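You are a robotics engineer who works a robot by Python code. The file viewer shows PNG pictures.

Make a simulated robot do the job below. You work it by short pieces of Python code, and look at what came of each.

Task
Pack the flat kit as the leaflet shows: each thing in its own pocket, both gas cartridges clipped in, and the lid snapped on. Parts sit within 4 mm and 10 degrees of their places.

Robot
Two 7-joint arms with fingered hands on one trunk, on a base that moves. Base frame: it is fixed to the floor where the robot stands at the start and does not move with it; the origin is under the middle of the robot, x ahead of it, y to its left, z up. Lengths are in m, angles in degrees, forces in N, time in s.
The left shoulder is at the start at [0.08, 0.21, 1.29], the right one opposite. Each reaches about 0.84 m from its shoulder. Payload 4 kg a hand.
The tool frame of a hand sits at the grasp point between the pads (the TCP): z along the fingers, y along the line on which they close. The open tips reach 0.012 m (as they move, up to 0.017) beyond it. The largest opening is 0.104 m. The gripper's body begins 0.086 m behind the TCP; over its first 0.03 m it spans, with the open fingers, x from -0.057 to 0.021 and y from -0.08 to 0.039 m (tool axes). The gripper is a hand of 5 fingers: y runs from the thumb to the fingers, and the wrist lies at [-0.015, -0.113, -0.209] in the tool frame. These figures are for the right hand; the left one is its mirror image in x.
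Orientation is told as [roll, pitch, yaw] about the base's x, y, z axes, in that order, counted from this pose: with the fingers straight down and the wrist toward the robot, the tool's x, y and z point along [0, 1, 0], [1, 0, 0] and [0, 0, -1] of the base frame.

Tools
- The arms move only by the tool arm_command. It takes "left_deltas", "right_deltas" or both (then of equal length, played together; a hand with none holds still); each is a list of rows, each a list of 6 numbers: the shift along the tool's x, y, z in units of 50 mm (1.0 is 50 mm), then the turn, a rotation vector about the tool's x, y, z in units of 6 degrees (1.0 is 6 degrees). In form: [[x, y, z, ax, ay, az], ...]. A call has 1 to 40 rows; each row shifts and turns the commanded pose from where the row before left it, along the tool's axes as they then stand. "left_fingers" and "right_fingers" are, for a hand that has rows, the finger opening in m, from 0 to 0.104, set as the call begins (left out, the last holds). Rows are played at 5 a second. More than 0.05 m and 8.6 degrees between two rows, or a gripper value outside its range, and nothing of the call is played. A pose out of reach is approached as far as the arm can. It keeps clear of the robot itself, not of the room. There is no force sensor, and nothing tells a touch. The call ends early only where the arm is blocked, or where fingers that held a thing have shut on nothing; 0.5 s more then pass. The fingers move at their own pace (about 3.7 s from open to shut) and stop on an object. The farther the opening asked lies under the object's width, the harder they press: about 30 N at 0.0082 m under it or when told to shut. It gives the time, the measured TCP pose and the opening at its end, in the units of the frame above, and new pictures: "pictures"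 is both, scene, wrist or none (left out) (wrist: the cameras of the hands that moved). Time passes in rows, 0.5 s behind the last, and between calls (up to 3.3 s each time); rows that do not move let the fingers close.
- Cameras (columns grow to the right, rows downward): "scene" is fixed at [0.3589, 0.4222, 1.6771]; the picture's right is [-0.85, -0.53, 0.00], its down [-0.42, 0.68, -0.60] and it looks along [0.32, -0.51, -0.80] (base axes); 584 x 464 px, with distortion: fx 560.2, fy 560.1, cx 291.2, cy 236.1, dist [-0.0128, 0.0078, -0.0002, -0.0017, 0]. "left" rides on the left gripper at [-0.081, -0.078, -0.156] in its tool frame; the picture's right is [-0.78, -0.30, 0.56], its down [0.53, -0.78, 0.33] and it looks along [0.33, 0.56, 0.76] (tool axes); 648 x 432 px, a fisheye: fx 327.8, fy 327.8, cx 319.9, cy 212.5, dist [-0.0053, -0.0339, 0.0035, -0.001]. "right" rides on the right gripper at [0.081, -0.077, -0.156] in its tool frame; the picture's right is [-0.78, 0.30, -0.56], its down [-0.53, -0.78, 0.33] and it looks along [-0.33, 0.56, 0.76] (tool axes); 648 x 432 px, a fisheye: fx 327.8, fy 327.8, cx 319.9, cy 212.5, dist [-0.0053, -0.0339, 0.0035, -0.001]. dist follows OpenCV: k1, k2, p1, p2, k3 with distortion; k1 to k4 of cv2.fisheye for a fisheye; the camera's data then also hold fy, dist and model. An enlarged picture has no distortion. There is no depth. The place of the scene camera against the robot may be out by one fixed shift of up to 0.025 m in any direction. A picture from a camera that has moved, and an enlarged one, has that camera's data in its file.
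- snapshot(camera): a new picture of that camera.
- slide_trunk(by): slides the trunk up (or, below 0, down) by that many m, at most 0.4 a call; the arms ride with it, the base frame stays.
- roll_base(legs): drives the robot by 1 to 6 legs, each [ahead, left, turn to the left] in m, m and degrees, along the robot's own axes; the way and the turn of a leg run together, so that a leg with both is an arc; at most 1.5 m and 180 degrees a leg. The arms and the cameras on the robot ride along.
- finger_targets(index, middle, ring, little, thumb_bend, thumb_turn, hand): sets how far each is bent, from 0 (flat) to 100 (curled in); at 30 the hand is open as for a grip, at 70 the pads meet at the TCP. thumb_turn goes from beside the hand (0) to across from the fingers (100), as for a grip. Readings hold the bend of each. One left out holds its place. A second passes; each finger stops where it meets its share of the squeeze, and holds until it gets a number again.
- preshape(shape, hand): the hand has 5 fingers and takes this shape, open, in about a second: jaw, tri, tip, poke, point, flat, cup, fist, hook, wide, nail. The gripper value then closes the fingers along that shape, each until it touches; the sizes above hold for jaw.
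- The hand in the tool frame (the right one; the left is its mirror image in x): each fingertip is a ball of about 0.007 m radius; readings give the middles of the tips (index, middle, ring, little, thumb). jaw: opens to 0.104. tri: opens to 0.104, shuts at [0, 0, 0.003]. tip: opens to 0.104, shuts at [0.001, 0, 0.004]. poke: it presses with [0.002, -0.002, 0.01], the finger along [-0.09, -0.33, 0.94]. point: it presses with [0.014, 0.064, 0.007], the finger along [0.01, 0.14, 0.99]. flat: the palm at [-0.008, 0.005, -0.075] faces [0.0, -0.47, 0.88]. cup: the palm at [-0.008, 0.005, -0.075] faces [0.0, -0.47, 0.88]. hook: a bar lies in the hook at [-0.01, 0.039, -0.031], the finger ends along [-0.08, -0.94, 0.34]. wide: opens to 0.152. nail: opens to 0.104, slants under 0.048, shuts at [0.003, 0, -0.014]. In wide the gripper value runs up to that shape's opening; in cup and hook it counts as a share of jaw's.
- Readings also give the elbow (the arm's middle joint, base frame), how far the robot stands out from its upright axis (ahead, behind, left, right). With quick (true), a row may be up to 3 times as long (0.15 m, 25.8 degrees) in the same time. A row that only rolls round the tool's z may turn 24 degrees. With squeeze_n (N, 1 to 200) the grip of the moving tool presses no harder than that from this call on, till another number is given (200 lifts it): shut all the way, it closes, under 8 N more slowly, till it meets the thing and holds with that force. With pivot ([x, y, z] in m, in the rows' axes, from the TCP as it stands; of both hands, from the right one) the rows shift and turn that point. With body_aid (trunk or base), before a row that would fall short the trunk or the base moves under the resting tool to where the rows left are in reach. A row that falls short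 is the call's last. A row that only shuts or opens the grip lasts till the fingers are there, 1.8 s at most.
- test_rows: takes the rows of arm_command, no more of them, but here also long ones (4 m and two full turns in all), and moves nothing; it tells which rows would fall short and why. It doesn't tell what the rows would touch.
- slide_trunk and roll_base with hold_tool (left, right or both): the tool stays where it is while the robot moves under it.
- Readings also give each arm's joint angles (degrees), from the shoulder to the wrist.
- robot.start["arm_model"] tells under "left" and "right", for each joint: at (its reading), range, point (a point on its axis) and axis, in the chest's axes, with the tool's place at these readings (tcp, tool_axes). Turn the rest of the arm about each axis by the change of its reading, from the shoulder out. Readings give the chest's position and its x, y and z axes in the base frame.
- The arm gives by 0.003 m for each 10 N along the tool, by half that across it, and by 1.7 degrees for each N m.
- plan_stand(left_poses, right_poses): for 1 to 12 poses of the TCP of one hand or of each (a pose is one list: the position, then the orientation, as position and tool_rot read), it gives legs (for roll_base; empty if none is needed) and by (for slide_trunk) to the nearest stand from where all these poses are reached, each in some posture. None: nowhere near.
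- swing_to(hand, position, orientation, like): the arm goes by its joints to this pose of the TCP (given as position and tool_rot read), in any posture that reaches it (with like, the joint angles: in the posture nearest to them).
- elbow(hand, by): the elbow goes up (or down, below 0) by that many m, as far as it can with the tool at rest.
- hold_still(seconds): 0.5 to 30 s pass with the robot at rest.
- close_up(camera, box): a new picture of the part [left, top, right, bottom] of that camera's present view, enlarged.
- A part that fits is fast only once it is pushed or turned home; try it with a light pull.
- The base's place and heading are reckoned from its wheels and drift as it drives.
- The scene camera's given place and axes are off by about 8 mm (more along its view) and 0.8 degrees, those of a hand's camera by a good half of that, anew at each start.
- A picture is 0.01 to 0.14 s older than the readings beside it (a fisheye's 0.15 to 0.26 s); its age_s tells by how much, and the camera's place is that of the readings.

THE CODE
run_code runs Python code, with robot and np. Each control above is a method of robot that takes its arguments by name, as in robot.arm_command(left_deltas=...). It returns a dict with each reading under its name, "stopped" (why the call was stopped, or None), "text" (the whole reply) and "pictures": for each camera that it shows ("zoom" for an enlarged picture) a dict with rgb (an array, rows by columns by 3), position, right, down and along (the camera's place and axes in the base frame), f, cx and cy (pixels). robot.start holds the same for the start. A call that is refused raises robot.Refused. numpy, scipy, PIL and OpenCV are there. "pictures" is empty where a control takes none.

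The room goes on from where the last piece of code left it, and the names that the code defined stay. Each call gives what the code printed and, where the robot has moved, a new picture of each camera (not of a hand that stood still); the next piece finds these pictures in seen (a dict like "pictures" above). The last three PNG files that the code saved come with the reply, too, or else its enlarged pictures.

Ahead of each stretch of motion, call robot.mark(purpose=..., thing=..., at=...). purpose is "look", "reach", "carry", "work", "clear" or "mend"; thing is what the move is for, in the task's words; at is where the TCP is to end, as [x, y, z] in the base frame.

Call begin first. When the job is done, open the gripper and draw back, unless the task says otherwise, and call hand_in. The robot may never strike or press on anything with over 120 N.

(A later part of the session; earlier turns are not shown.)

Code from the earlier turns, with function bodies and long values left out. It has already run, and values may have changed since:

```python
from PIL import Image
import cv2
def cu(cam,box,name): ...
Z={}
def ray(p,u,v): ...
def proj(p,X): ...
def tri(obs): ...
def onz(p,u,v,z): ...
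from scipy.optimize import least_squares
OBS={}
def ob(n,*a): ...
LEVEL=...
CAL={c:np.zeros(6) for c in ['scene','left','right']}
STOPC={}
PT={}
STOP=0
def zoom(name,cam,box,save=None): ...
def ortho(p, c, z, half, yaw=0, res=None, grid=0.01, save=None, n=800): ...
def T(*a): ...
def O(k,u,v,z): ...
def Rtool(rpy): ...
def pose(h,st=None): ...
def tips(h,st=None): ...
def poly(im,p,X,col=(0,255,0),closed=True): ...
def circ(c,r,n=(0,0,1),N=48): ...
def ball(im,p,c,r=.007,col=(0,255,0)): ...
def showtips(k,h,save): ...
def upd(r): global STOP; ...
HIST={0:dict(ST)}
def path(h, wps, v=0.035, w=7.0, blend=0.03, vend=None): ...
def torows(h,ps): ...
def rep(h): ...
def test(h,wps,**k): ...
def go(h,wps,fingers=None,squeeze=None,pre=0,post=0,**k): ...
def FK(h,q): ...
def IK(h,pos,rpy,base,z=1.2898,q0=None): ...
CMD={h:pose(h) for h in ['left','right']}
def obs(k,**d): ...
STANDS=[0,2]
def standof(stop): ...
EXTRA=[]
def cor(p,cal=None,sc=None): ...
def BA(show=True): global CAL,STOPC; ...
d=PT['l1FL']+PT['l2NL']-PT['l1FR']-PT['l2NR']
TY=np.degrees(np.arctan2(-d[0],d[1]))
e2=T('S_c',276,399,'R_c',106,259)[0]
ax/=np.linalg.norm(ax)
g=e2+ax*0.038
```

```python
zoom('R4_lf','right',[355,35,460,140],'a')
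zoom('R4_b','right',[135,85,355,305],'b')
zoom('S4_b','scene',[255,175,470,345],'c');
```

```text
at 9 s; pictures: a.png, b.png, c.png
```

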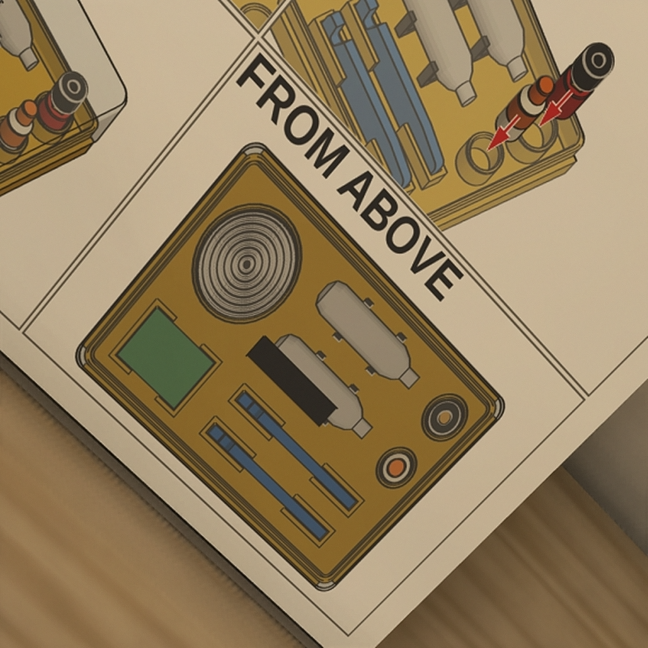

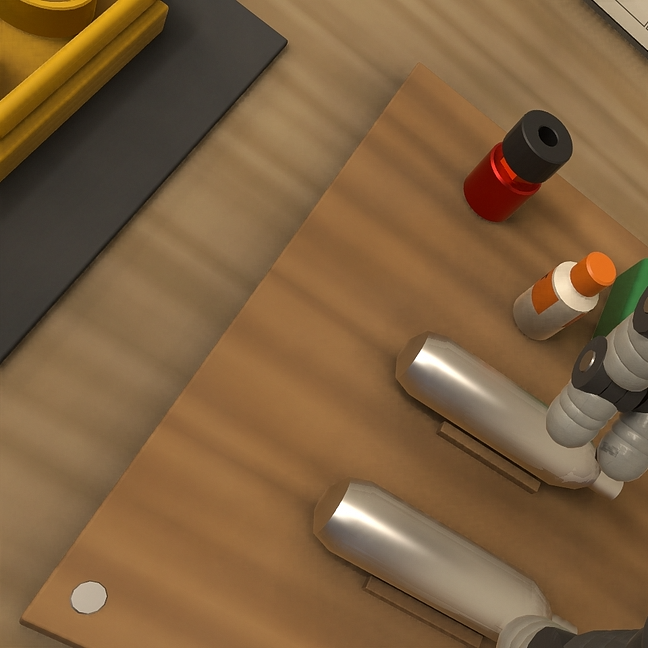

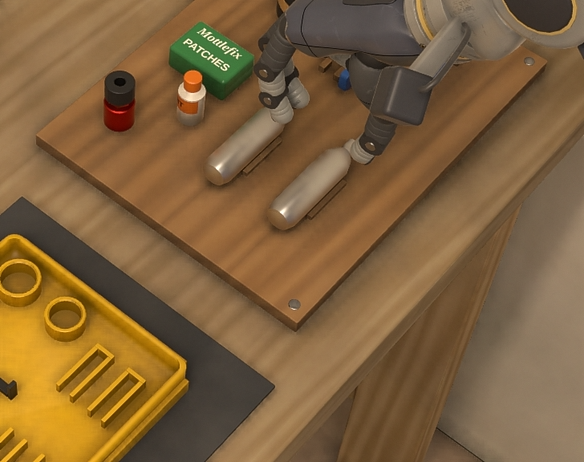

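```python
obs('R4_t',ring1=(409,263),ring2=(317,331),l1FR=(246,393),l1NR=(203,427),l2FR=(167,453),l2NR=(119,491),c1RF=(249,94),c1RN=(179,126),c2RF=(136,146),c2RN=(48,187),c1LN=(50,35),matFR=(627,329))
obs('R4_b',infl=(547,136),glue=(600,269),screwL=(89,597),matFR=(287,42),boardFL=(419,62),boardNL=(20,622))
obs('S4_b',screwL=(294,304),screwR=(528,62),boardFL=(36,138),boardNL=(298,322),matNR=(275,386))
ob('screwR','R_board',495,600);ob('matNR','R_tray',462,556);ob('matNL','L_tray',39,627)
BA(['screwL','screwR','ring1','c1LF','neck2','glue','matFR','matNR','matNL'])
P,R=pose('right')
for n,a in dict(itip=('R4_f',403,178,'S4_f',182,216),ipin=('R4_f',430,89,'S4_f',158,190),tpin=('R4_f',359,524,'S4_f',351,276),ipin2=('R4_f',523,6,'S4_f',149,138)).items():
    X,e=T(*a);print(n,R.T@(X-P),e)
zoom('L4_f','left',[215,150,325,260]);showtips('L4_f','left','a')
zoom('L4_th','left',[300,325,390,410]);showtips('L4_th','left','b')
zoom('S4_l','scene',[0,370,80,440]);showtips('S4_l','left','c')
```

```text
scene [ 8.9  2.5 10.9] [ 0.52  0.15 -0.68] sd [3.4 3.8 3.5]
left [ 1.7 -0.4  2.7] [ 0.43  0.24 -0.16] sd [1.8 1.6 2.2]
right [ 1.4  1.8 -5.1] [-0.14 -0.24 -0.22] sd [2.  2.2 2.4]
('left', 0) [ 0.1 -0.1  0. ] [-0.03 -0.07  0.04]
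('left', 2) [ 0.   0.1 -0.1] [ 0.04  0.02 -0.06]
('right', 0) [-0.1  0.   0.1] [ 0.13  0.03 -0.02]
('right', 2) [-0.1  0.3 -0.6] [ 0.02  0.11 -0.18]
('right', 4) [ 0.1 -0.4  0.6] [-0.19 -0.07  0.34]
('stand', 0) [-0.3 -2.2  0. ] [ 0.   -0.   -0.11]
ring1 [ 0.6779 -0.0205  0.842 ] [1.6 1.6 2.8] {}
c1LF [0.7073 0.0681 0.8451] [1.5 1.4 2.8] {}
matFR [ 0.7204 -0.0864  0.8249] [1.7 1.8 2.9] {}
glue [ 0.655  -0.2027  0.8777] [2.  2.1 2.8] {}
screwL [ 0.519  -0.1031  0.8346] [2.  2.  2.9] {}
neck2 [ 0.5422 -0.2339  0.848 ] [2.2 2.3 2.9] {}
matNL [0.5571 0.2663 0.8249] [1.7 1.6 2.9] {}
screwR [ 0.4721 -0.3812  0.8346] [2.7 3.  2.9] {}
matNR [ 0.5033 -0.0493  0.8249] [2.  2.  2.9] {}
itip [0.0024 0.029  0.0046] [0. 0.]
ipin [ 0.0133  0.0333 -0.0157] [0.1 0.1]
tpin [ 0.0011 -0.0376 -0.0173] [0. 0.]
ipin2 [ 0.0144  0.039  -0.039 ] [0.1 0.1]
at 9 s; pictures: a.png, b.png, c.png
```

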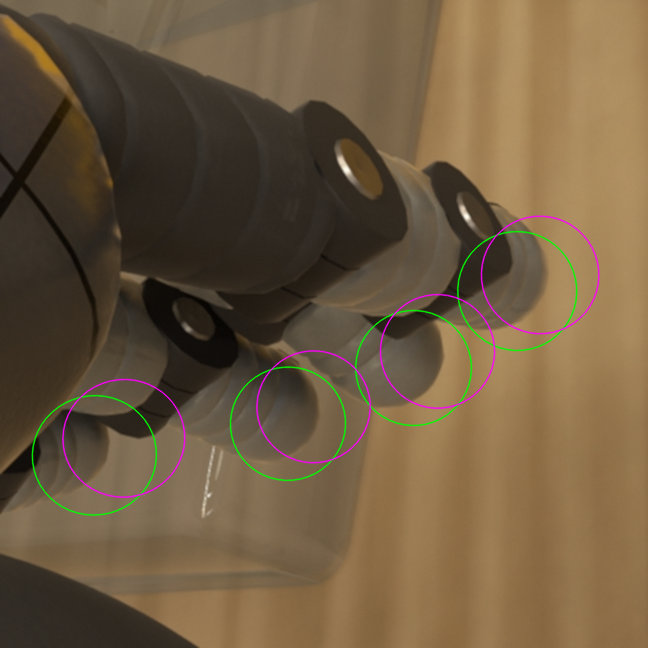

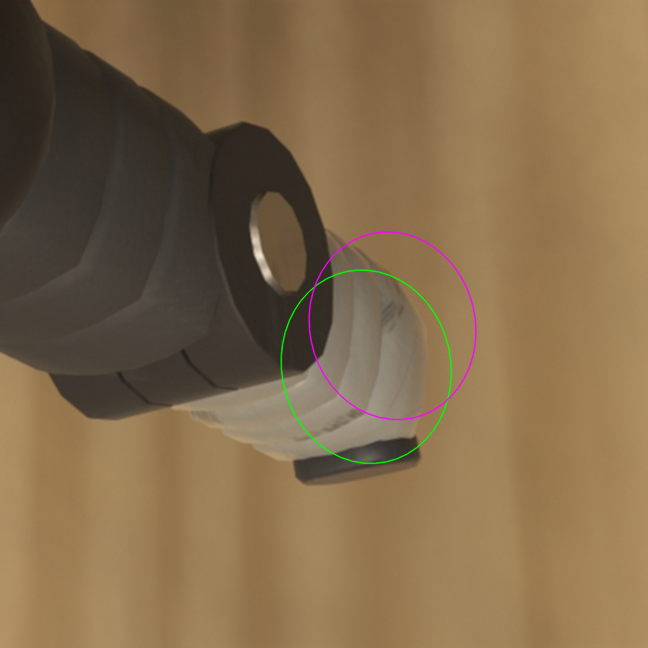

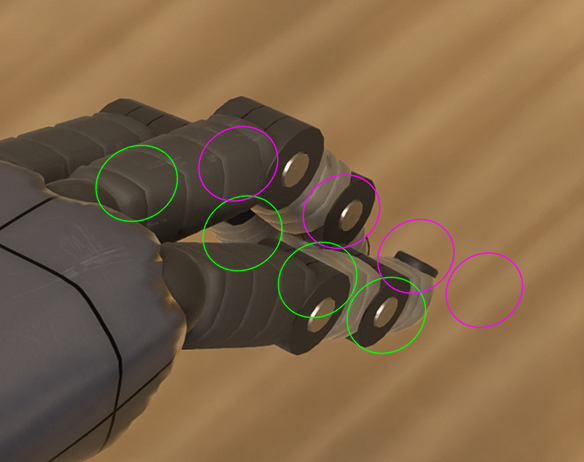

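```python
def wristpt(h,stop):
    P,R=pose(h,HIST[stop]);return P+R@np.array([-.015 if h=='right' else .015,-.113,-.209])
WC={}
def fixT(h,stop,sc):
    if (h,stop) not in WC: WC[(h,stop)]=wristpt(h,stop)
    Q=np.eye(3);t=np.zeros(3);s=sc.get((h,stop))
    if s is not None:
        Q=cv2.Rodrigues(np.array(s[3:]))[0];w=WC[(h,stop)];t=w-Q@w+s[:3]
    s=sc.get(('stand',standof(stop)))
    if s is not None:
        Q2=cv2.Rodrigues(np.array(s[3:]))[0];c0=np.array([.2,0,0]);t=Q2@(t-c0)+c0+s[:3];Q=Q2@Q
    return Q,t
def cor(p,cal=None,sc=None):
    c=(CAL if cal is None else cal)[p['cam']];sc=STOPC if sc is None else sc
    if '_R' not in p:
        R=np.stack([p['right'],p['down'],p['along']],1);U,_,Vt=np.linalg.svd(R);p['_R']=U@Vt
    R=p['_R'];R2=R@cv2.Rodrigues(np.array(c[3:]))[0]; pos=p['position']+R@c[:3]
    if p['cam']!='scene':
        Q,t=fixT(p['cam'],p['stop'],sc);pos=Q@pos+t;R2=Q@R2
    q=dict(p);q['position']=pos;q['right'],q['down'],q['along']=R2.T
    return q
PC={}
def tpose(h,stop=None,sc=None):
    stop=STOP if stop is None else stop
    if (h,stop) not in PC: PC[(h,stop)]=pose(h,HIST[stop])
    P,R=PC[(h,stop)];Q,t=fixT(h,stop,STOPC if sc is None else sc);return Q@P+t,Q@R
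for k in ['L4_f','L4_th']: Z[k]['stop']=4
HOBS={'dip':[('R_f0','right',0,149,210),('S_f0','right',0,107,249),('L4_f','left',4,475,210),('S4_l','left',2,385,312)],
'pip':[('R_f0','right',0,260,168),('S_f0','right',0,155,213),('L4_f','left',4,360,168),('S4_l','left',2,320,315)],
'th':[('R_th0','right',0,288,208),('S_f0','right',0,451,364),('L4_th','left',4,277,243)],
'dip4':[('R4_f','right',4,430,89),('S4_f','right',4,158,190)],'th4':[('R4_f','right',4,359,524),('S4_f','right',4,351,276)]}
HP={}
def BA(show=True):
    global CAL,STOPC
    names=[n for n in OBS if len({(Z[k]['cam'],Z[k]['stop'] if Z[k]['cam']!='scene' else 0) for k in OBS[n]})>=2]
    pics=sorted({k for n in names for k in OBS[n]})
    stops=sorted({(Z[k]['cam'],Z[k]['stop']) for k in pics if Z[k]['cam']!='scene'})+[('stand',i) for i in range(len(STANDS)-1)]
    X0=np.array([tri([(cor(Z[k]),*uv) for k,uv in OBS[n].items()])[0] for n in names]+[HP.get(n,np.zeros(3)) for n in HOBS])
    cams=['scene','left','right'];ns=len(stops)
    byp={k:([i for i,n in enumerate(names) if k in OBS[n]],np.array([OBS[n][k] for n in names if k in OBS[n]])) for k in pics}
    def un(x):
        return {c:x[6*i:6*i+6] for i,c in enumerate(cams)},{s:x[18+6*i:24+6*i] for i,s in enumerate(stops)},x[18+6*ns:].reshape(-1,3)
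    def f(x):
        cal,sc,X=un(x);r=[]
        for k in pics:
            idx,uv=byp[k];r.append(((proj(cor(Z[k],cal,sc),X[idx])-uv)/1.0).ravel())
        for j,n in enumerate(HOBS):
            for k,h,st,u,v in HOBS[n]:
                P,R=tpose(h,st,sc);r.append((proj(cor(Z[k],cal,sc),P+R@(X[len(names)+j]*[1 if h=='right' else -1,1,1]))-[u,v])/2)
        r.append(cal['scene']/np.array([.014]*3+[.009]*3))
        for c in cams[1:]: r.append(cal[c]/np.array([.0025,.0025,.004]+[.005]*3))
        for s in stops: r.append(sc[s]/np.array([.004,.004,.0001,.0002,.0002,.006] if s[0]=='stand' else [.0008]*3+[.003]*3))
        for g in LEVEL:
            idx=[names.index(n) for n in g if n in names]
            if len(idx)>1: r.append((X[idx,2]-X[idx,2].mean())/.0002)
        for e in EXTRA: r.append(e(cal,sc))
        return np.concatenate(r)
    x0=np.concatenate([CAL[c] for c in cams]+[STOPC.get(s,np.zeros(6)) for s in stops]+[X0.ravel()])
    s=least_squares(f,x0,x_scale=0.001,loss='soft_l1',f_scale=2,max_nfev=15)
    CAL,STOPC,X=un(s.x)
    sd=np.sqrt(np.diag(np.linalg.inv(s.jac.T@s.jac)));sdc,_,sdX=un(sd)
    for c in cams: print(c,(CAL[c][:3]*1000).round(1),np.degrees(CAL[c][3:]).round(2),'sd',(sdc[c][:3]*1000).round(1))
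    for k,v in STOPC.items(): print(k,(v[:3]*1000).round(1),np.degrees(v[3:]).round(2),'' if k[0]=='stand' else ((tpose(*k)[0]-pose(k[0],HIST[k[1]])[0])*1000).round(1))
    for i,n in enumerate(names):
        PT[n]=X[i]
        e={k:round(float(np.linalg.norm(proj(cor(Z[k]),X[i])-uv)),1) for k,uv in OBS[n].items()}
        if show is True or (show and n in show) or max(e.values())>3.5: print(n,X[i],(sdX[i]*1000).round(1),{k:v for k,v in e.items() if v>2})
    for j,n in enumerate(HOBS):
        HP[n]=X[len(names)+j]
        print(n,HP[n],[round(float(np.linalg.norm(proj(cor(Z[k]),tpose(h,st)[0]+tpose(h,st)[1]@(HP[n]*[1 if h=='right' else -1,1,1]))-[u,v])),1) for k,h,st,u,v in HOBS[n]])
BA(['screwL','screwR','ring1','c1LF','neck2','glue','matFR'])
print(T('S_c',276,399,'R_c',106,259,'R4_f',72,296),T('S_c',100,277,'R_c',268,118,'R4_f',185,85))
showtips('R4_f','right','a');showtips('S4_f','right','b')
```

```text
scene [9.2 2.6 8.3] [ 0.48  0.13 -0.61] sd [2.9 2.7 4.3]
left [2.3 5.7 1.9] [ 0.46  0.2  -0.23] sd [1.5 1.9 2.5]
right [-0.6  3.7 -5.4] [-0.07 -0.19 -0.15] sd [1.5 1.8 2.5]
('left', 0) [ 0.9 -0.3  0.8] [-0.05 -0.3   0.02] [ 3.6 -4.3  1.5]
('left', 2) [-1.3 -1.4  0.2] [-0.15  0.07 -0.12] [-1.8 -1.9  0.5]
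('right', 0) [-1.6  0.3  1.1] [0.14 0.03 0.05] [-1.3 -2.4  1.1]
('right', 2) [-0.5  0.6  0.5] [ 0.    0.   -0.21] [-0.4  0.2  0.5]
('right', 4) [ 0.7 -0.5  2. ] [-0.26 -0.2   0.35] [ 1.4 -0.8  2.4]
('stand', 0) [ 1.3 -2.8  0. ] [ 0.   -0.   -0.19] 
ring1 [ 0.6777 -0.0198  0.8416] [1.5 1.2 3.2] {}
c1LF [0.7072 0.0691 0.8447] [1.5 1.1 3.1] {}
matFR [ 0.7203 -0.0858  0.8246] [1.6 1.4 3.2] {}
glue [ 0.6546 -0.2026  0.877 ] [1.7 1.8 3.1] {}
screwL [ 0.5182 -0.1025  0.8341] [1.8 1.4 3.2] {}
boardFL [ 0.7377 -0.1303  0.8341] [1.8 1.6 3.2] {'S4_b': 3.8}
neck2 [ 0.5415 -0.2337  0.847 ] [1.9 1.8 3.2] {}
screwR [ 0.4708 -0.3811  0.8341] [2.3 2.5 3.2] {}
dip [ 0.0099  0.0525 -0.0113] [2.1, 4.4, 1.9, 6.3]
pip [ 0.0069  0.0515 -0.0276] [3.0, 31.7, 2.2, 35.9]
th [-0.0116 -0.0504  0.0128] [8.3, 47.8, 19.8]
dip4 [ 0.009   0.0274 -0.0088] [38.9, 17.1]
th4 [-0.0083 -0.0279  0.0072] [39.5, 20.7]
(array([ 0.5559, -0.1481,  0.8472]), array([0.6, 0.6, 1. ])) (array([ 0.6102, -0.1577,  0.8469]), array([0.5, 0.7, 1. ]))
at 9 s; pictures: a.png, b.png
```

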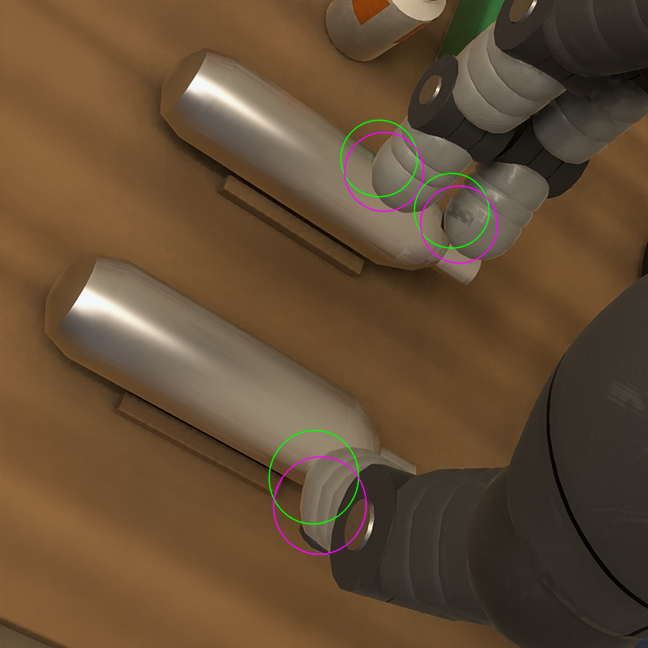

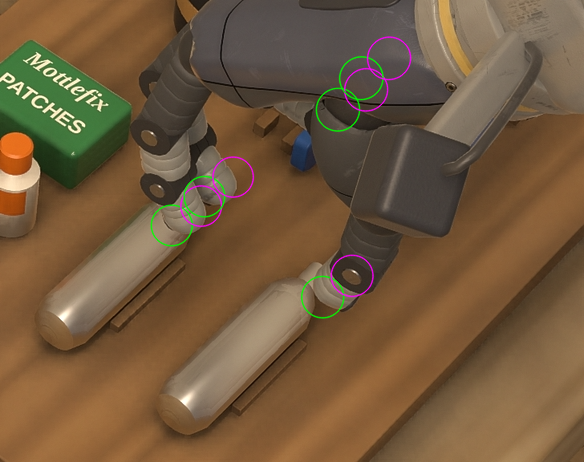

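```python
def initHP():
    for n in HOBS:
        a,b=HOBS[n][:2];X,e=T(a[0],a[3],a[4],b[0],b[3],b[4]);P,R=tpose(a[1],a[2]);HP[n]=R.T@(X-P)
initHP();print(HP)
import time;t0=time.time()
BA(False);BA(['screwL','screwR','ring1','c1LF','neck2','glue','matFR']);print(time.time()-t0)
print(T('S_c',276,399,'R_c',106,259,'R4_f',72,296),T('S_c',100,277,'R_c',268,118,'R4_f',185,85))
showtips('R4_f','right','a');showtips('S4_f','right','b')
```

```text
{'dip': array([ 0.0104,  0.0512, -0.0126]), 'pip': array([ 0.0128,  0.0418, -0.0369]), 'th': array([ 0.0055, -0.0569, -0.0184]), 'dip4': array([ 0.0135,  0.0315, -0.0123]), 'th4': array([ 0.0019, -0.0399, -0.0142])}
scene [ 6.1  0.8 10.2] [ 0.44  0.16 -0.71] sd [2.6 2.3 3.8]
left [1.  1.  3.5] [ 0.4   0.14 -0.15] sd [1.4 1.4 2.4]
right [ 1.2 -0.9 -4.2] [-0.08 -0.2  -0.21] sd [1.4 1.4 2.4]
('left', 0) [ 0.6 -0.   0. ] [-0.09 -0.23  0.09] [ 2.2 -3.9  0.5]
('left', 2) [ 0.1 -0.  -0.4] [-0.01  0.01 -0.05] [-0.  -0.  -0.3]
('right', 0) [-0.6 -0.1 -0.1] [0.18 0.12 0.06] [-1.3 -2.6 -0.2]
('right', 2) [-0.2  0.5 -0.4] [ 0.01  0.21 -0.21] [-0.9  0.1 -0.8]
('right', 4) [ 0.1 -0.3  0.9] [-0.2  -0.06  0.39] [ 0.4 -0.3  1. ]
('stand', 0) [ 0.4 -2.9 -0. ] [ 0.   -0.   -0.16] 
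dip [ 0.0118  0.0548 -0.0152] [1.1, 0.8, 1.0, 0.8]
pip [ 0.0137  0.0458 -0.0391] [1.2, 0.9, 1.3, 0.6]
th [ 0.0071 -0.0527 -0.0215] [0.5, 0.1, 0.4]
dip4 [ 0.0146  0.0354 -0.0149] [0.2, 0.4]
th4 [ 0.003  -0.0357 -0.0168] [0.0, 0.0]
scene [ 6.1  0.8 10.2] [ 0.44  0.16 -0.71] sd [2.6 2.3 3.8]
left [1.  1.  3.5] [ 0.4   0.14 -0.15] sd [1.4 1.4 2.4]
right [ 1.2 -0.9 -4.2] [-0.09 -0.2  -0.21] sd [1.4 1.4 2.4]
('left', 0) [ 0.6 -0.   0. ] [-0.09 -0.23  0.09] [ 2.2 -3.9  0.5]
('left', 2) [ 0.1 -0.  -0.4] [-0.01  0.01 -0.05] [-0.  -0.1 -0.3]
('right', 0) [-0.6 -0.1 -0. ] [0.18 0.12 0.06] [-1.3 -2.6 -0.2]
('right', 2) [-0.2  0.5 -0.4] [ 0.01  0.21 -0.21] [-0.9  0.1 -0.8]
('right', 4) [ 0.1 -0.3  0.9] [-0.2  -0.06  0.39] [ 0.4 -0.3  1. ]
('stand', 0) [ 0.4 -2.8 -0. ] [ 0.   -0.   -0.16] 
ring1 [ 0.6803 -0.0193  0.8421] [1.3 1.2 2.7] {}
c1LF [0.7098 0.0694 0.8452] [1.3 1.1 2.7] {}
matFR [ 0.7229 -0.0851  0.8251] [1.4 1.4 2.8] {}
glue [ 0.6575 -0.2017  0.8777] [1.4 1.6 2.7] {}
screwL [ 0.5214 -0.1021  0.8347] [1.5 1.3 2.8] {}
neck2 [ 0.5446 -0.2328  0.8482] [1.6 1.6 2.7] {}
screwR [ 0.4745 -0.3802  0.8347] [1.9 2.2 2.8] {}
dip [ 0.0118  0.0548 -0.0152] [1.1, 0.8, 1.0, 0.8]
pip [ 0.0137  0.0458 -0.0391] [1.2, 0.9, 1.3, 0.5]
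th [ 0.0071 -0.0527 -0.0215] [0.5, 0.1, 0.4]
dip4 [ 0.0146  0.0353 -0.0149] [0.2, 0.4]
th4 [ 0.003  -0.0358 -0.0168] [0.0, 0.0]
6.958610773086548
(array([ 0.5589, -0.1474,  0.8482]), array([0.6, 0.6, 1. ])) (array([ 0.6131, -0.157 ,  0.8478]), array([0.5, 0.7, 1. ]))
at 9 s; pictures: a.png, b.png
```

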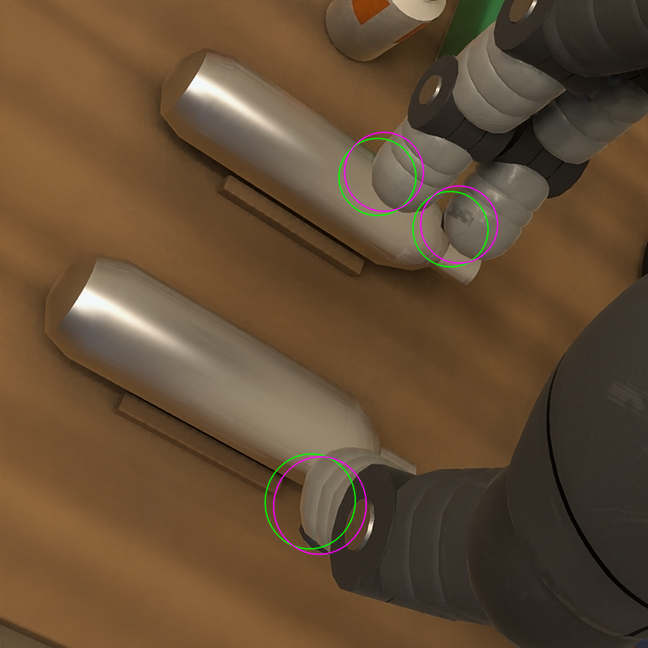

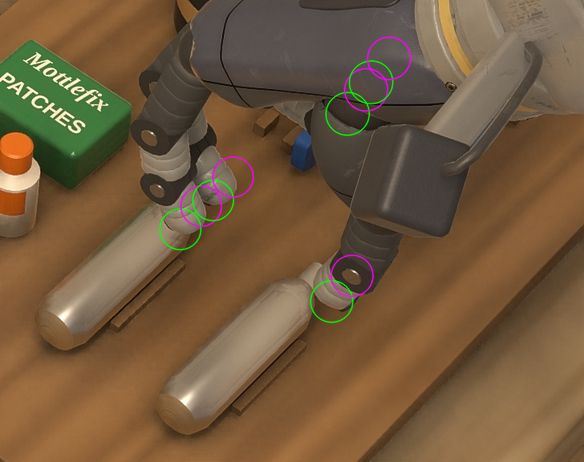

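```python
def linedist(p,u,v,c,ax):
    o,d=ray(p,u,v);n=np.cross(d,ax);return (o-c)@n/np.linalg.norm(n)
sil={'S_c':[(270,345),(330,287),(395,225),(345,400),(400,345),(455,289)],'R_c':[(200,263),(300,352),(380,427),(130,368),(230,458),(320,534)],'R4_f':[(150,271),(250,327),(340,381),(100,378),(200,432),(280,473)]}
e2=np.array([0.5589,-0.1474,0.8482]);ax=PT['neck2']-e2;print(np.linalg.norm(ax));ax/=np.linalg.norm(ax)
for k in sil: print(k,[round(1000*linedist(cor(Z[k]),u,v,e2,ax),1) for u,v in sil[k]])
CP=[(0,.008),(.006,.011),(.066,.011),(.0775,.005),(.0775,.0045),(.0865,.0045)]
def drawrev(im,p,c,ax,prof,col=(0,255,0)):
    for s,r in prof: poly(im,p,circ(c+s*ax,r,ax),col)
    n=np.cross(c-p['position'],ax);n/=np.linalg.norm(n)
    for sg in(1,-1): poly(im,p,[c+s*ax+sg*r*n for s,r in prof],col,False)
for k,nm in(('R4_f','a'),('S_c','b')):
    p=cor(Z[k]);im=p['rgb'].copy();drawrev(im,p,e2,ax,CP);Image.fromarray(im).save(nm+'.png')
d=PT['l1FL']+PT['l2NL']-PT['l1FR']-PT['l2NR'];TY=np.degrees(np.arctan2(-d[0],d[1]))
def trayframe():
    global TY,EU,EV,TO
    d=PT['l1FL']+PT['l2NL']-PT['l1FR']-PT['l2NR'];TY=np.degrees(np.arctan2(-d[0],d[1]));a=np.radians(TY)
    EU=np.array([np.cos(a),np.sin(a),0]);EV=np.array([-np.sin(a),np.cos(a),0]);TO=np.mean([PT[n] for n in LEVEL[2]],0)
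def uv_(X): return np.array([(X-TO)@EU,(X-TO)@EV,X[2]-TO[2]])*1000
trayframe();print(TY,TO)
for n in PT: print(n,uv_(PT[n]).round(1),end='; ')
src=np.float32([(444,417),(396,467),(158,298),(109,358),(174,416),(222,361),(246,384),(364,502),(321,547),(199,433)])
dst=np.float32([uv_(PT[n])[:2] for n in['ring1','ring2','pFL','pNL','pNR','pFR','l1FL','l1FR','l2NR','l2NL']])
px=np.stack([520-dst[:,1]*3.6,250-dst[:,0]*3.6],1)
H,_=cv2.findHomography(src,px);im=cv2.warpPerspective(Z['R4_lf']['rgb'],H,(920,700),flags=cv2.INTER_CUBIC)
for n in PT:
    u,v,_=uv_(PT[n]);cv2.circle(im,(int(520-v*3.6),int(250-u*3.6)),2,(255,0,0),-1)
Image.fromarray(im).save('c.png')
```

```text
0.08660894055841672
S_c [np.float64(-10.7), np.float64(-10.5), np.float64(-10.2), np.float64(11.5), np.float64(11.5), np.float64(11.4)]
R_c [np.float64(-11.3), np.float64(-11.7), np.float64(-11.5), np.float64(12.4), np.float64(12.4), np.float64(11.7)]
R4_f [np.float64(-11.5), np.float64(-12.0), np.float64(-11.9), np.float64(11.2), np.float64(11.1), np.float64(10.7)]
-9.649120948784816 [0.6745 0.059  0.8452]
pFL [-50.5 122.3  -6. ]; pNL [-94.  122.5  -6.1]; pNR [-94.6  63.4  -6. ]; pFR [-50.4  62.9  -6.2]; l1FL [-50.1  42.   -6.9]; l1NL [-64.2  42.2  -7. ]; l2FL [-76.4  42.1  -6.9]; l2NL [-90.4  42.2  -7. ]; l1FR [-50.1 -76.1  -6.9]; l1NR [-64.3 -76.1  -7.1]; l2FR [-76.2 -76.1  -7. ]; l2NR [-90.4 -76.1  -7.2]; ring1 [ 18.9 -76.3  -3.1]; ring2 [-22.2 -76.2  -3.1]; c1LF [33.  16.1 -0. ]; c1LN [ 7.  16.1 -0. ]; c1RF [ 33.  -16.1   0. ]; c1RN [  7.  -16.1   0. ]; c2LF [-7.  16.1 -0.1]; c2LN [-33.   16.1   0.1]; c2RF [ -7.1 -16.1  -0. ]; c2RN [-32.9 -16.1  -0. ]; matFR [  71.9 -134.   -20.1]; matFL [ 71.5 187.1 -20.1]; infl [  61.6 -223.1   32.2]; glue [  26.9 -259.9   32.5]; screwL [-123.9 -184.5  -10.5]; tube [  20.2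 -400.3   30.9]; boardFL [  96.3 -174.9  -10.5]; neck1 [ -23.7 -309.6    2.5]; neck2 [ -79.1 -309.5    3. ]; boxNL [  19.7 -286.6   10.4]; matNL [-148.4  186.1  -20.1]; boardNL [-135.  -175.1   -9. ]; screwR [-123.5 -466.5  -10.5]; matNR [-148.5 -134.1  -20.1];
at 9 s; pictures: a.png, b.png, c.png
```

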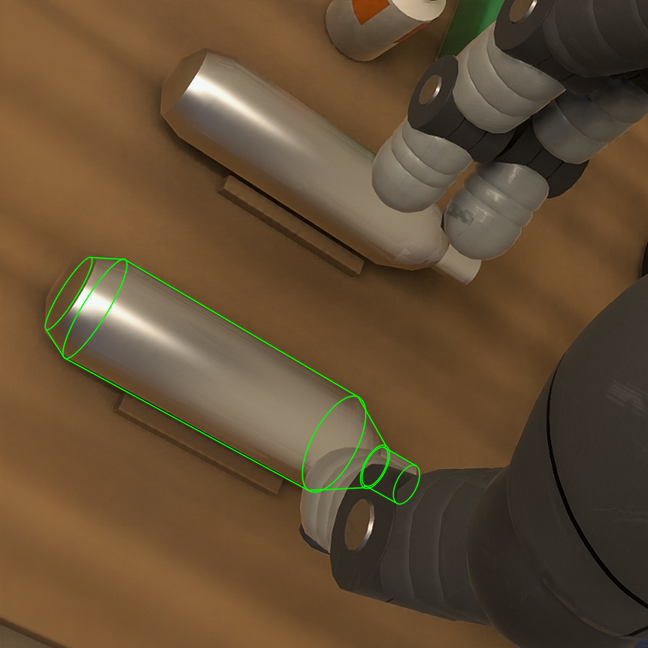

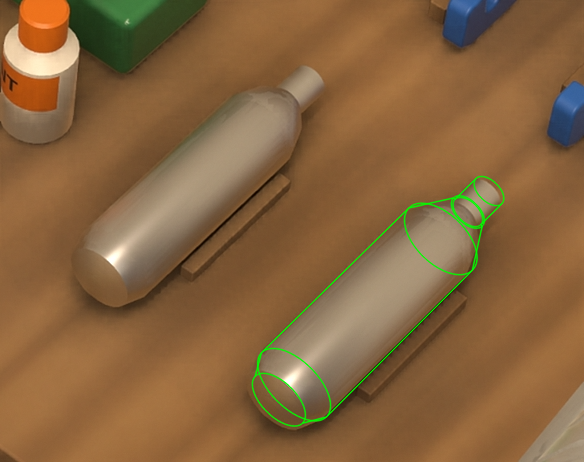

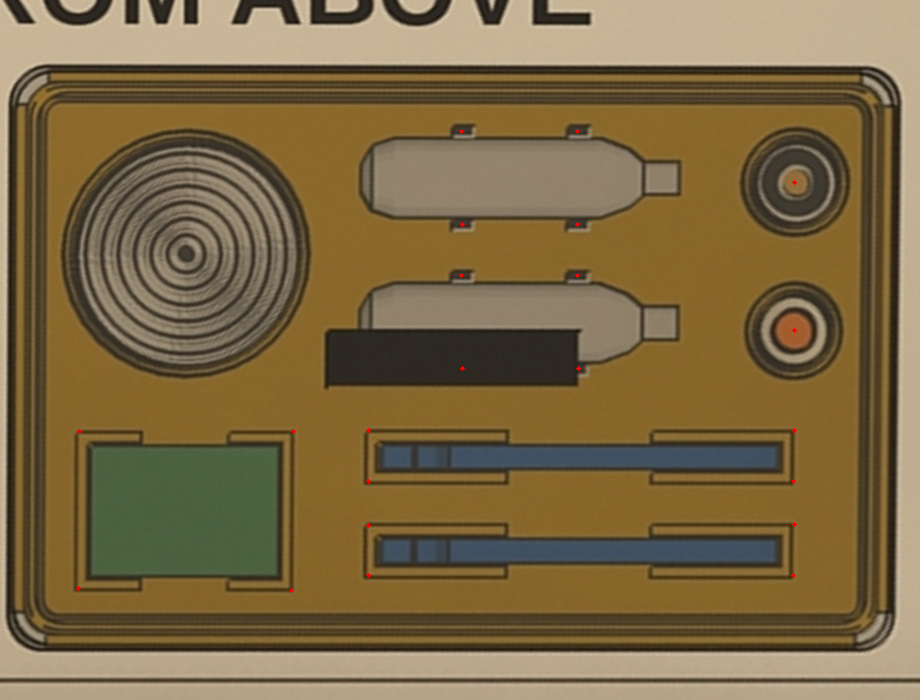

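```python
def W(u,v,z=None,dz=0):
    X=TO+EU*u/1000+EV*v/1000
    X[2]=TO[2]+dz/1000 if z is None else z
    return X
def mark(p,t,X): robot.mark(purpose=p,thing=t,at=[round(float(x),4) for x in X])
g=W(-78.8,-265.5,0.852);print(g)
mark('reach','first gas cartridge',g)
go('right',[(g,[0,0,TY])],v=0.015)
go('right',[],fingers=0.0,squeeze=20,post=2);print(STOP)
zoom('R6_f','right',[240,185,400,345]);showtips('R6_f','right','a')
zoom('S6_f','scene',[335,195,415,275]);showtips('S6_f','right','b')
```

```text
[ 0.5523 -0.1895  0.852 ]
right t 11.5 pos [ 0.5513 -0.1905  0.8537] rot [-0.1, 0.1, -9.7] err mm [-1.  -1.   1.7] w 0.0405 q [3.4, -23.6, 10.1, 116.9, 5.9, -56.8, -3.3]
  tips [[0.0089, 0.0282, 0.0043], [-0.0088, 0.0276, 0.0041], [-0.025, -0.0074, -0.0542], [-0.0355, -0.008, -0.0614], [0.0002, -0.0293, 0.0034]] [54.0, 54.0, 95.0, 96.0, 54.0, 100.0]
right t 13.4 pos [ 0.5511 -0.1904  0.8541] rot [-0.1, 0.1, -9.7] err mm [-1.2 -0.9  2.1] w 0.0149 q [3.4, -23.6, 10.0, 117.0, 5.9, -56.8, -3.3]
  tips [[0.0092, 0.0145, 0.0038], [-0.0094, 0.0136, 0.0034], [-0.025, -0.007, -0.061], [-0.0354, -0.0071, -0.0673], [0.0, -0.016, 0.0029]] [64.0, 65.0, 99.0, 100.0, 64.0, 100.0]
6
at 13 s; pictures: scene, right, a.png, b.png
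```

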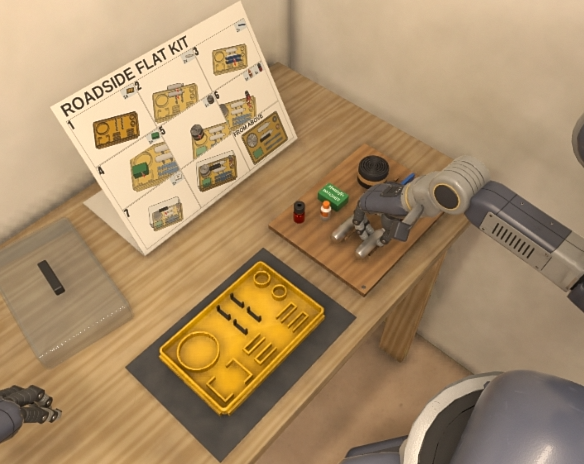

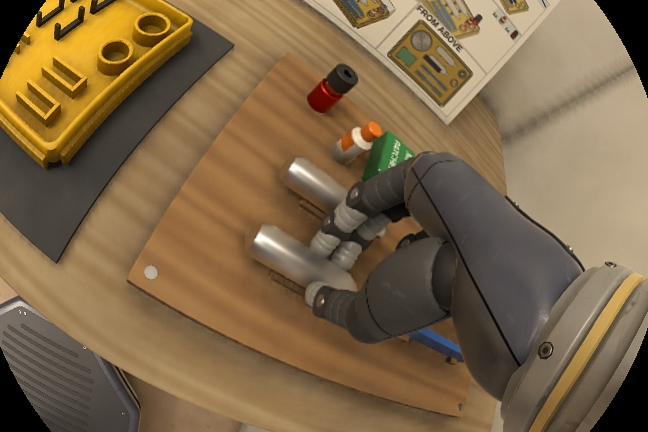

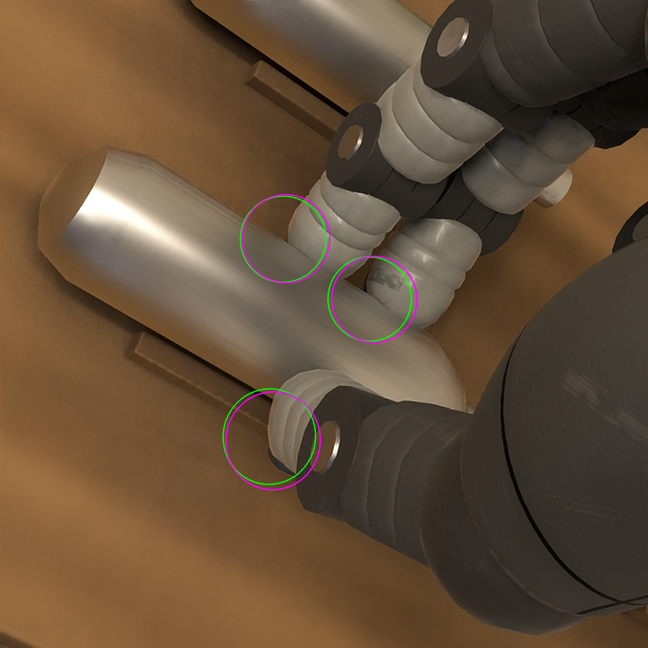

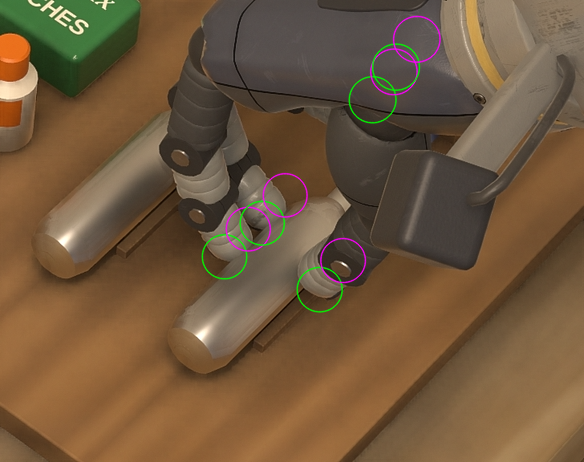

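```python
for k in ['R_f0','R2_b','R4_f','R4_t','R6_f']:
    p=Z[k];P,R=pose('right',HIST[p['stop']]);print(k,R.T@(p['position']-P),R.T@p['along'],R.T@p['right'])
zoom('R6_t','right',[10,5,240,170],'a')
zoom('R6_b','right',[125,45,400,300],'b')
zoom('R6_g','right',[280,215,380,315],'c')
r=robot.snapshot(camera='right');print(r['text'],r.keys())
```

```text
R_f0 [ 0.0832 -0.0776 -0.1535] [-0.3344  0.5564  0.7607] [-0.7763  0.2952 -0.5571]
R2_b [ 0.0805 -0.0758 -0.1549] [-0.3342  0.5565  0.7607] [-0.776   0.2957 -0.5571]
R4_f [ 0.0817 -0.0768 -0.1527] [-0.3353  0.5557  0.7608] [-0.7762  0.2947 -0.5575]
R4_t [ 0.0817 -0.0768 -0.1527] [-0.3353  0.5557  0.7608] [-0.7762  0.2947 -0.5575]
R6_f [ 0.0814 -0.0764 -0.1551] [-0.3357  0.5566  0.76  ] [-0.7737  0.2974 -0.5596]
taken dict_keys(['stopped', 'text', 'taken', 'pictures'])
at 13 s; pictures: a.png, b.png, c.png
```

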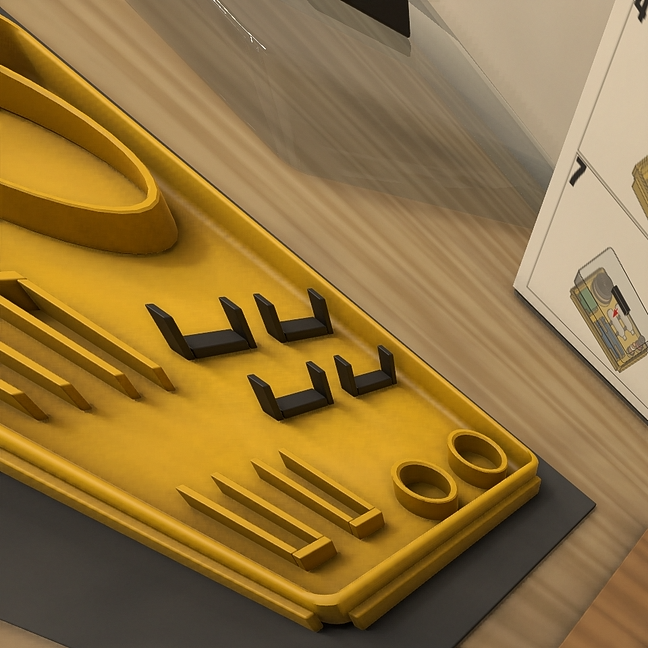

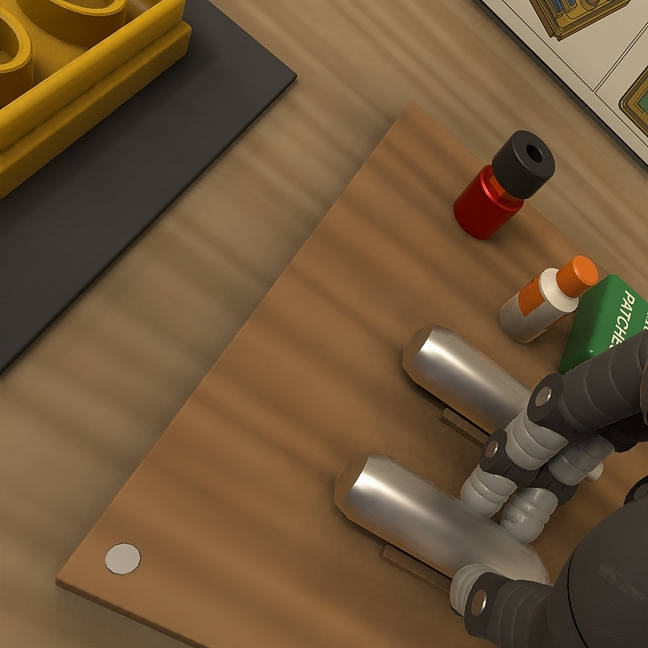

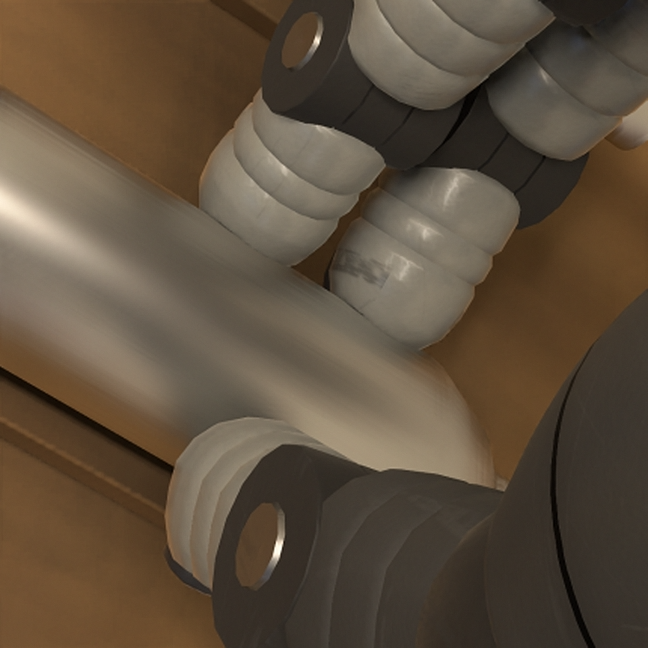

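```python
def orth(R):
    U,_,Vt=np.linalg.svd(R);return U@Vt
MR=orth(np.array([[-0.7757,0.2957,-0.5577],[-0.533,-0.7768,0.333],[-0.3349,0.5563,0.7606]]).T)
ML=orth(np.array([[-0.7757,-0.2957,0.5577],[0.533,-0.7768,0.333],[0.3349,0.5563,0.7606]]).T)
MOUNT={'right':(np.array([.0812,-.0771,-.1550]),MR),'left':(np.array([-.0812,-.0771,-.1550]),ML)}
for k in ['L4_f','L4_th']: Z[k]['stop']=2
for k in ['L_tray','L2_t','L4_f']:
    p=Z[k];P,R=pose('left',HIST[p['stop']]);print(k,R.T@(p['position']-P),R.T@p['along'])
PC={}
def mpose(h,stop):
    # mean of the TCP reading and of the pose implied by the camera's given place
    if (h,stop) in PC: return PC[(h,stop)]
    P,R=pose(h,HIST[stop]);ps=[p for p in Z.values() if p['cam']==h and p['stop']==stop]
    if not ps: return P,R
    p=ps[0];R2=orth(np.stack([p['right'],p['down'],p['along']],1))@MOUNT[h][1].T;R=orth(R+R2)
    PC[(h,stop)]=((P+p['position']-R@MOUNT[h][0])/2,R);return PC[(h,stop)]
def tpose(h,stop=None,sc=None):
    stop=STOP if stop is None else stop
    P,R=mpose(h,stop);Q,t=fixT(h,stop,STOPC if sc is None else sc);return Q@P+t,Q@R
def cor(p,cal=None,sc=None):
    c=(CAL if cal is None else cal)[p['cam']]
    if p['cam']=='scene':
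        if '_R' not in p: p['_R']=orth(np.stack([p['right'],p['down'],p['along']],1))
        R=p['_R'];pos=p['position']
    else:
        P,Rt=tpose(p['cam'],p['stop'],sc);m=MOUNT[p['cam']];pos=P+Rt@m[0];R=Rt@m[1]
    q=dict(p);q['position']=pos+R@c[:3];q['right'],q['down'],q['along']=(R@cv2.Rodrigues(np.array(c[3:]))[0]).T
    return q
for n in HOBS: HOBS[n]=[(k,h,2 if h=='left' else s,u,v) for k,h,s,u,v in HOBS[n]]
obs('R6_t',ring1=(477,451),ring2=(424,482),l1FR=(381,510),l1NR=(353,527),l2FR=(332,540),l2NR=(299,559),c1RF=(383,349),c1RN=(341,360),c2RF=(314,366),c2RN=(258,380),c1LN=(261,298),c1LF=(315,292),c2LF=(229,302),c2LN=(158,309),matFR=(596,503))
obs('R6_b',infl=(535,152),glue=(585,270),screwL=(123,559),matFR=(297,75),boardFL=(410,102),boardNL=(55,578))
HOBS['dip6']=[('R6_f','right',6,351,143),('S6_f','right',6,197,215)];HOBS['th6']=[('R6_f','right',6,326,447),('S6_f','right',6,341,269)];HOBS['pip6']=[('R6_f','right',6,453,37),('S6_f','right',6,180,157)]
initHP();BA(['screwL','ring1','c1LF','neck2','glue','matFR'])
showtips('R6_f','right','a');showtips('S6_f','right','b')
sil={'R6_f':[(170,175),(230,207),(400,317),(100,301),(180,347),(250,387)]}
trayframe();print(TO)
for k in sil: print(k,[round(1000*linedist(cor(Z[k]),u,v,PT['neck2']-[0,0,.001],-EV),1) for u,v in sil[k]])
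P,R=tpose('right');print(R.T@(PT['neck2']-[0,0,.001]-P))
```

```text
L_tray [-0.0832 -0.0784 -0.1551] [0.3333 0.5571 0.7606]
L2_t [-0.0815 -0.0757 -0.1557] [0.3352 0.5565 0.7603]
L4_f [-0.0817 -0.0757 -0.1557] [0.3356 0.5565 0.7601]
scene [ 5.5  1.6 12.2] [ 0.42  0.17 -0.69] sd [2.6 2.3 3.6]
left [ 0.4 -0.7  2.9] [ 0.46  0.13 -0.16] sd [1.4 1.3 2.3]
right [-1.2 -1.6 -4.9] [-0.13 -0.28 -0.16] sd [1.4 1.3 2.3]
('left', 0) [ 0.  -0.1 -0.2] [-0.08 -0.06 -0.03] [ 0.4 -3.3 -0. ]
('left', 2) [-0.1  0.  -0.4] [ 0.02  0.05 -0.06] [-0.4 -0.6 -0.1]
('right', 0) [-0.   0.   0.1] [0.15 0.04 0.02] [-0.3  0.1 -0.7]
('right', 2) [0.  0.4 0.2] [-0.01  0.06 -0.15] [ 0.5 -0.2  0. ]
('right', 4) [ 0.2 -0.1  1.4] [-0.18 -0.08  0.44] [0.7 0.4 0.4]
('right', 6) [-0.1 -0.3 -0.9] [ 0.05  0.03 -0.17] [ 0.1 -0.5 -0.8]
('stand', 0) [ 0.5 -1.3 -0. ] [ 0.    0.   -0.09] 
ring1 [ 0.6788 -0.0167  0.8448] [1.2 1.1 2.7] {}
c1LF [0.7082 0.0714 0.8479] [1.2 1.  2.6] {}
matFR [ 0.7211 -0.0822  0.8279] [1.3 1.2 2.7] {}
glue [ 0.6561 -0.198   0.88  ] [1.3 1.4 2.6] {}
screwL [ 0.5209 -0.0991  0.837 ] [1.4 1.1 2.7] {}
neck2 [ 0.5439 -0.2289  0.8507] [1.5 1.4 2.7] {}
dip [ 0.0128  0.0539 -0.0167] [1.2, 1.1, 1.0, 0.8]
pip [ 0.0146  0.0449 -0.0405] [1.2, 0.7, 1.2, 0.5]
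th [ 0.0081 -0.053  -0.0231] [0.2, 0.3, 0.1]
dip4 [ 0.0173  0.0336 -0.0176] [0.2, 0.4]
th4 [ 0.0056 -0.0369 -0.0193] [0.1, 0.3]
dip6 [ 0.0146  0.0241 -0.0128] [0.1, 0.3]
th6 [ 0.0067 -0.0244 -0.0206] [0.6, 1.4]
pip6 [ 0.0172  0.0318 -0.0379] [0.3, 0.7]
[0.6731 0.0612 0.8478]
R6_f [np.float64(-10.5), np.float64(-11.3), np.float64(-11.0), np.float64(10.8), np.float64(10.7), np.float64(10.7)]
[-0.0387 -0.0008  0.0037]
at 13 s; pictures: a.png, b.png
```

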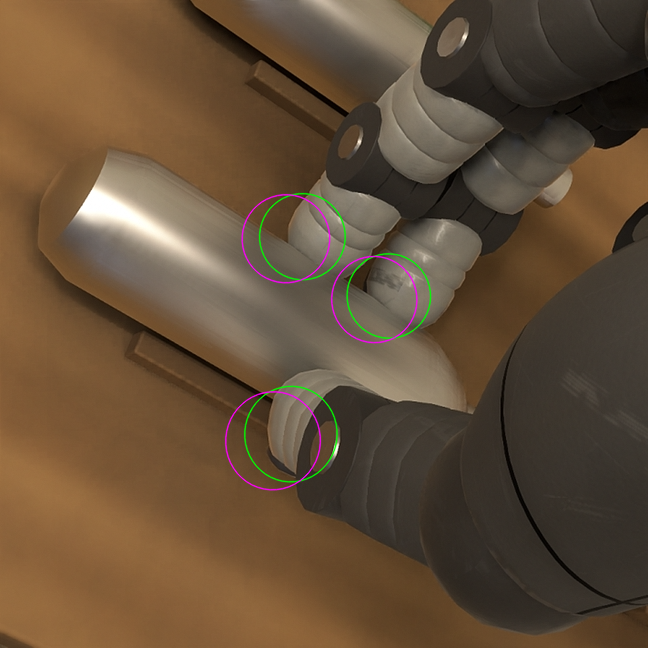

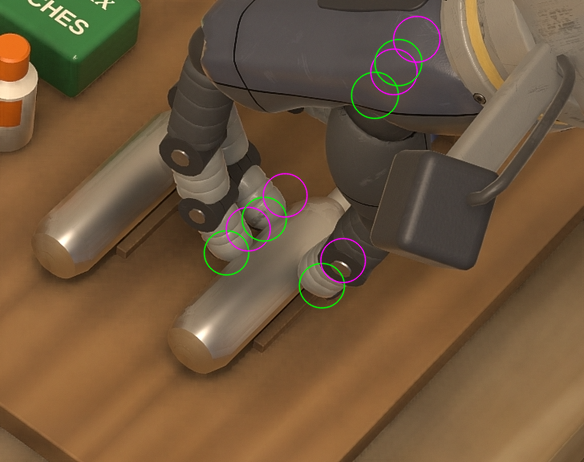

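```python
tgt=W(20,-5,0.853)
mark('carry','first gas cartridge',tgt)
go('right',[(CMD['right'][0]+[0,0,.02],[0,0,TY])],v=0.01);print(STOP)
zoom('R7_f','right',[240,185,400,345],'a');
```

```text
STOPPED stopped in row 5 (right hand): the held thing left the tool; the commanded pose is now the measured one
time_s: 14.8
left_position: [0.7323, 0.4176, 0.9609]
left_tool_rot: [0.1, -0.1, -80.4]
left_width: 0.1041
left_shape: jaw
left_bend: [30.0, 30.0, 30.0, 30.0, 30.0, 97.0]
left_fingertips: [[-0.0064, 0.0581, 0.0024], [0.0109, 0.0589, 0.0037], [0.0281, 0.0602, -0.0001], [0.0422, 0.0572, -0.0191], [0.0001, -0.0593, 0.0023]]
left_joint angles: [30.5, 50.4, -2.6, 52.7, 40.1, -111.4, -97.0]
left_elbow: [0.4728, 0.3968, 1.0808]
right_position: [0.5509, -0.1912, 0.8725]
right_tool_rot: [-0.1, 0.1, -9.7]
right_width: 0.0
right_shape: tri
right_bend: [70.0, 70.0, 95.0, 96.0, 71.0, 100.0]
right_fingertips: [[0.0082, 0.0075, 0.0044], [-0.0088, 0.0055, 0.0043], [-0.0255, -0.0077, -0.0546], [-0.0362, -0.0081, -0.0615], [0.0001, -0.0069, 0.0025]]
right_joint angles: [3.4, -22.9, 10.4, 120.3, 6.0, -60.9, -3.4]
right_elbow: [0.1486, -0.1235, 1.021]
right joints allow a turn about the tool's z of: [90.0, -80.0]
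trunk travel left (down, up): [-0.665, 0.175]
robot x, y, heading: [0.205, 0.0713, -0.2]
stands out: [0.594, 0.27, 0.515, 0.33]
chest position: [0.2057, 0.0751, 1.29]
chest axes: [[1.0, -0.0024, -0.0019], [0.0024, 1.0, -0.0005], [0.0019, 0.0005, 1.0]]
stopped in row 5 (right hand): the held thing left the tool; the commanded pose is now the measured one
right t 14.8 pos [ 0.5509 -0.1912  0.8725] rot [-0.1, 0.1, -9.7] err mm [-1.4 -1.7  0.5] w 0.0 q [3.4, -22.9, 10.4, 120.3, 6.0, -60.9, -3.4]
  tips [[0.0082, 0.0075, 0.0044], [-0.0088, 0.0055, 0.0043], [-0.0255, -0.0077, -0.0546], [-0.0362, -0.0081, -0.0615], [0.0001, -0.0069, 0.0025]] [70.0, 70.0, 95.0, 96.0, 71.0, 100.0]
7
at 15 s; pictures: scene, right, a.png
```

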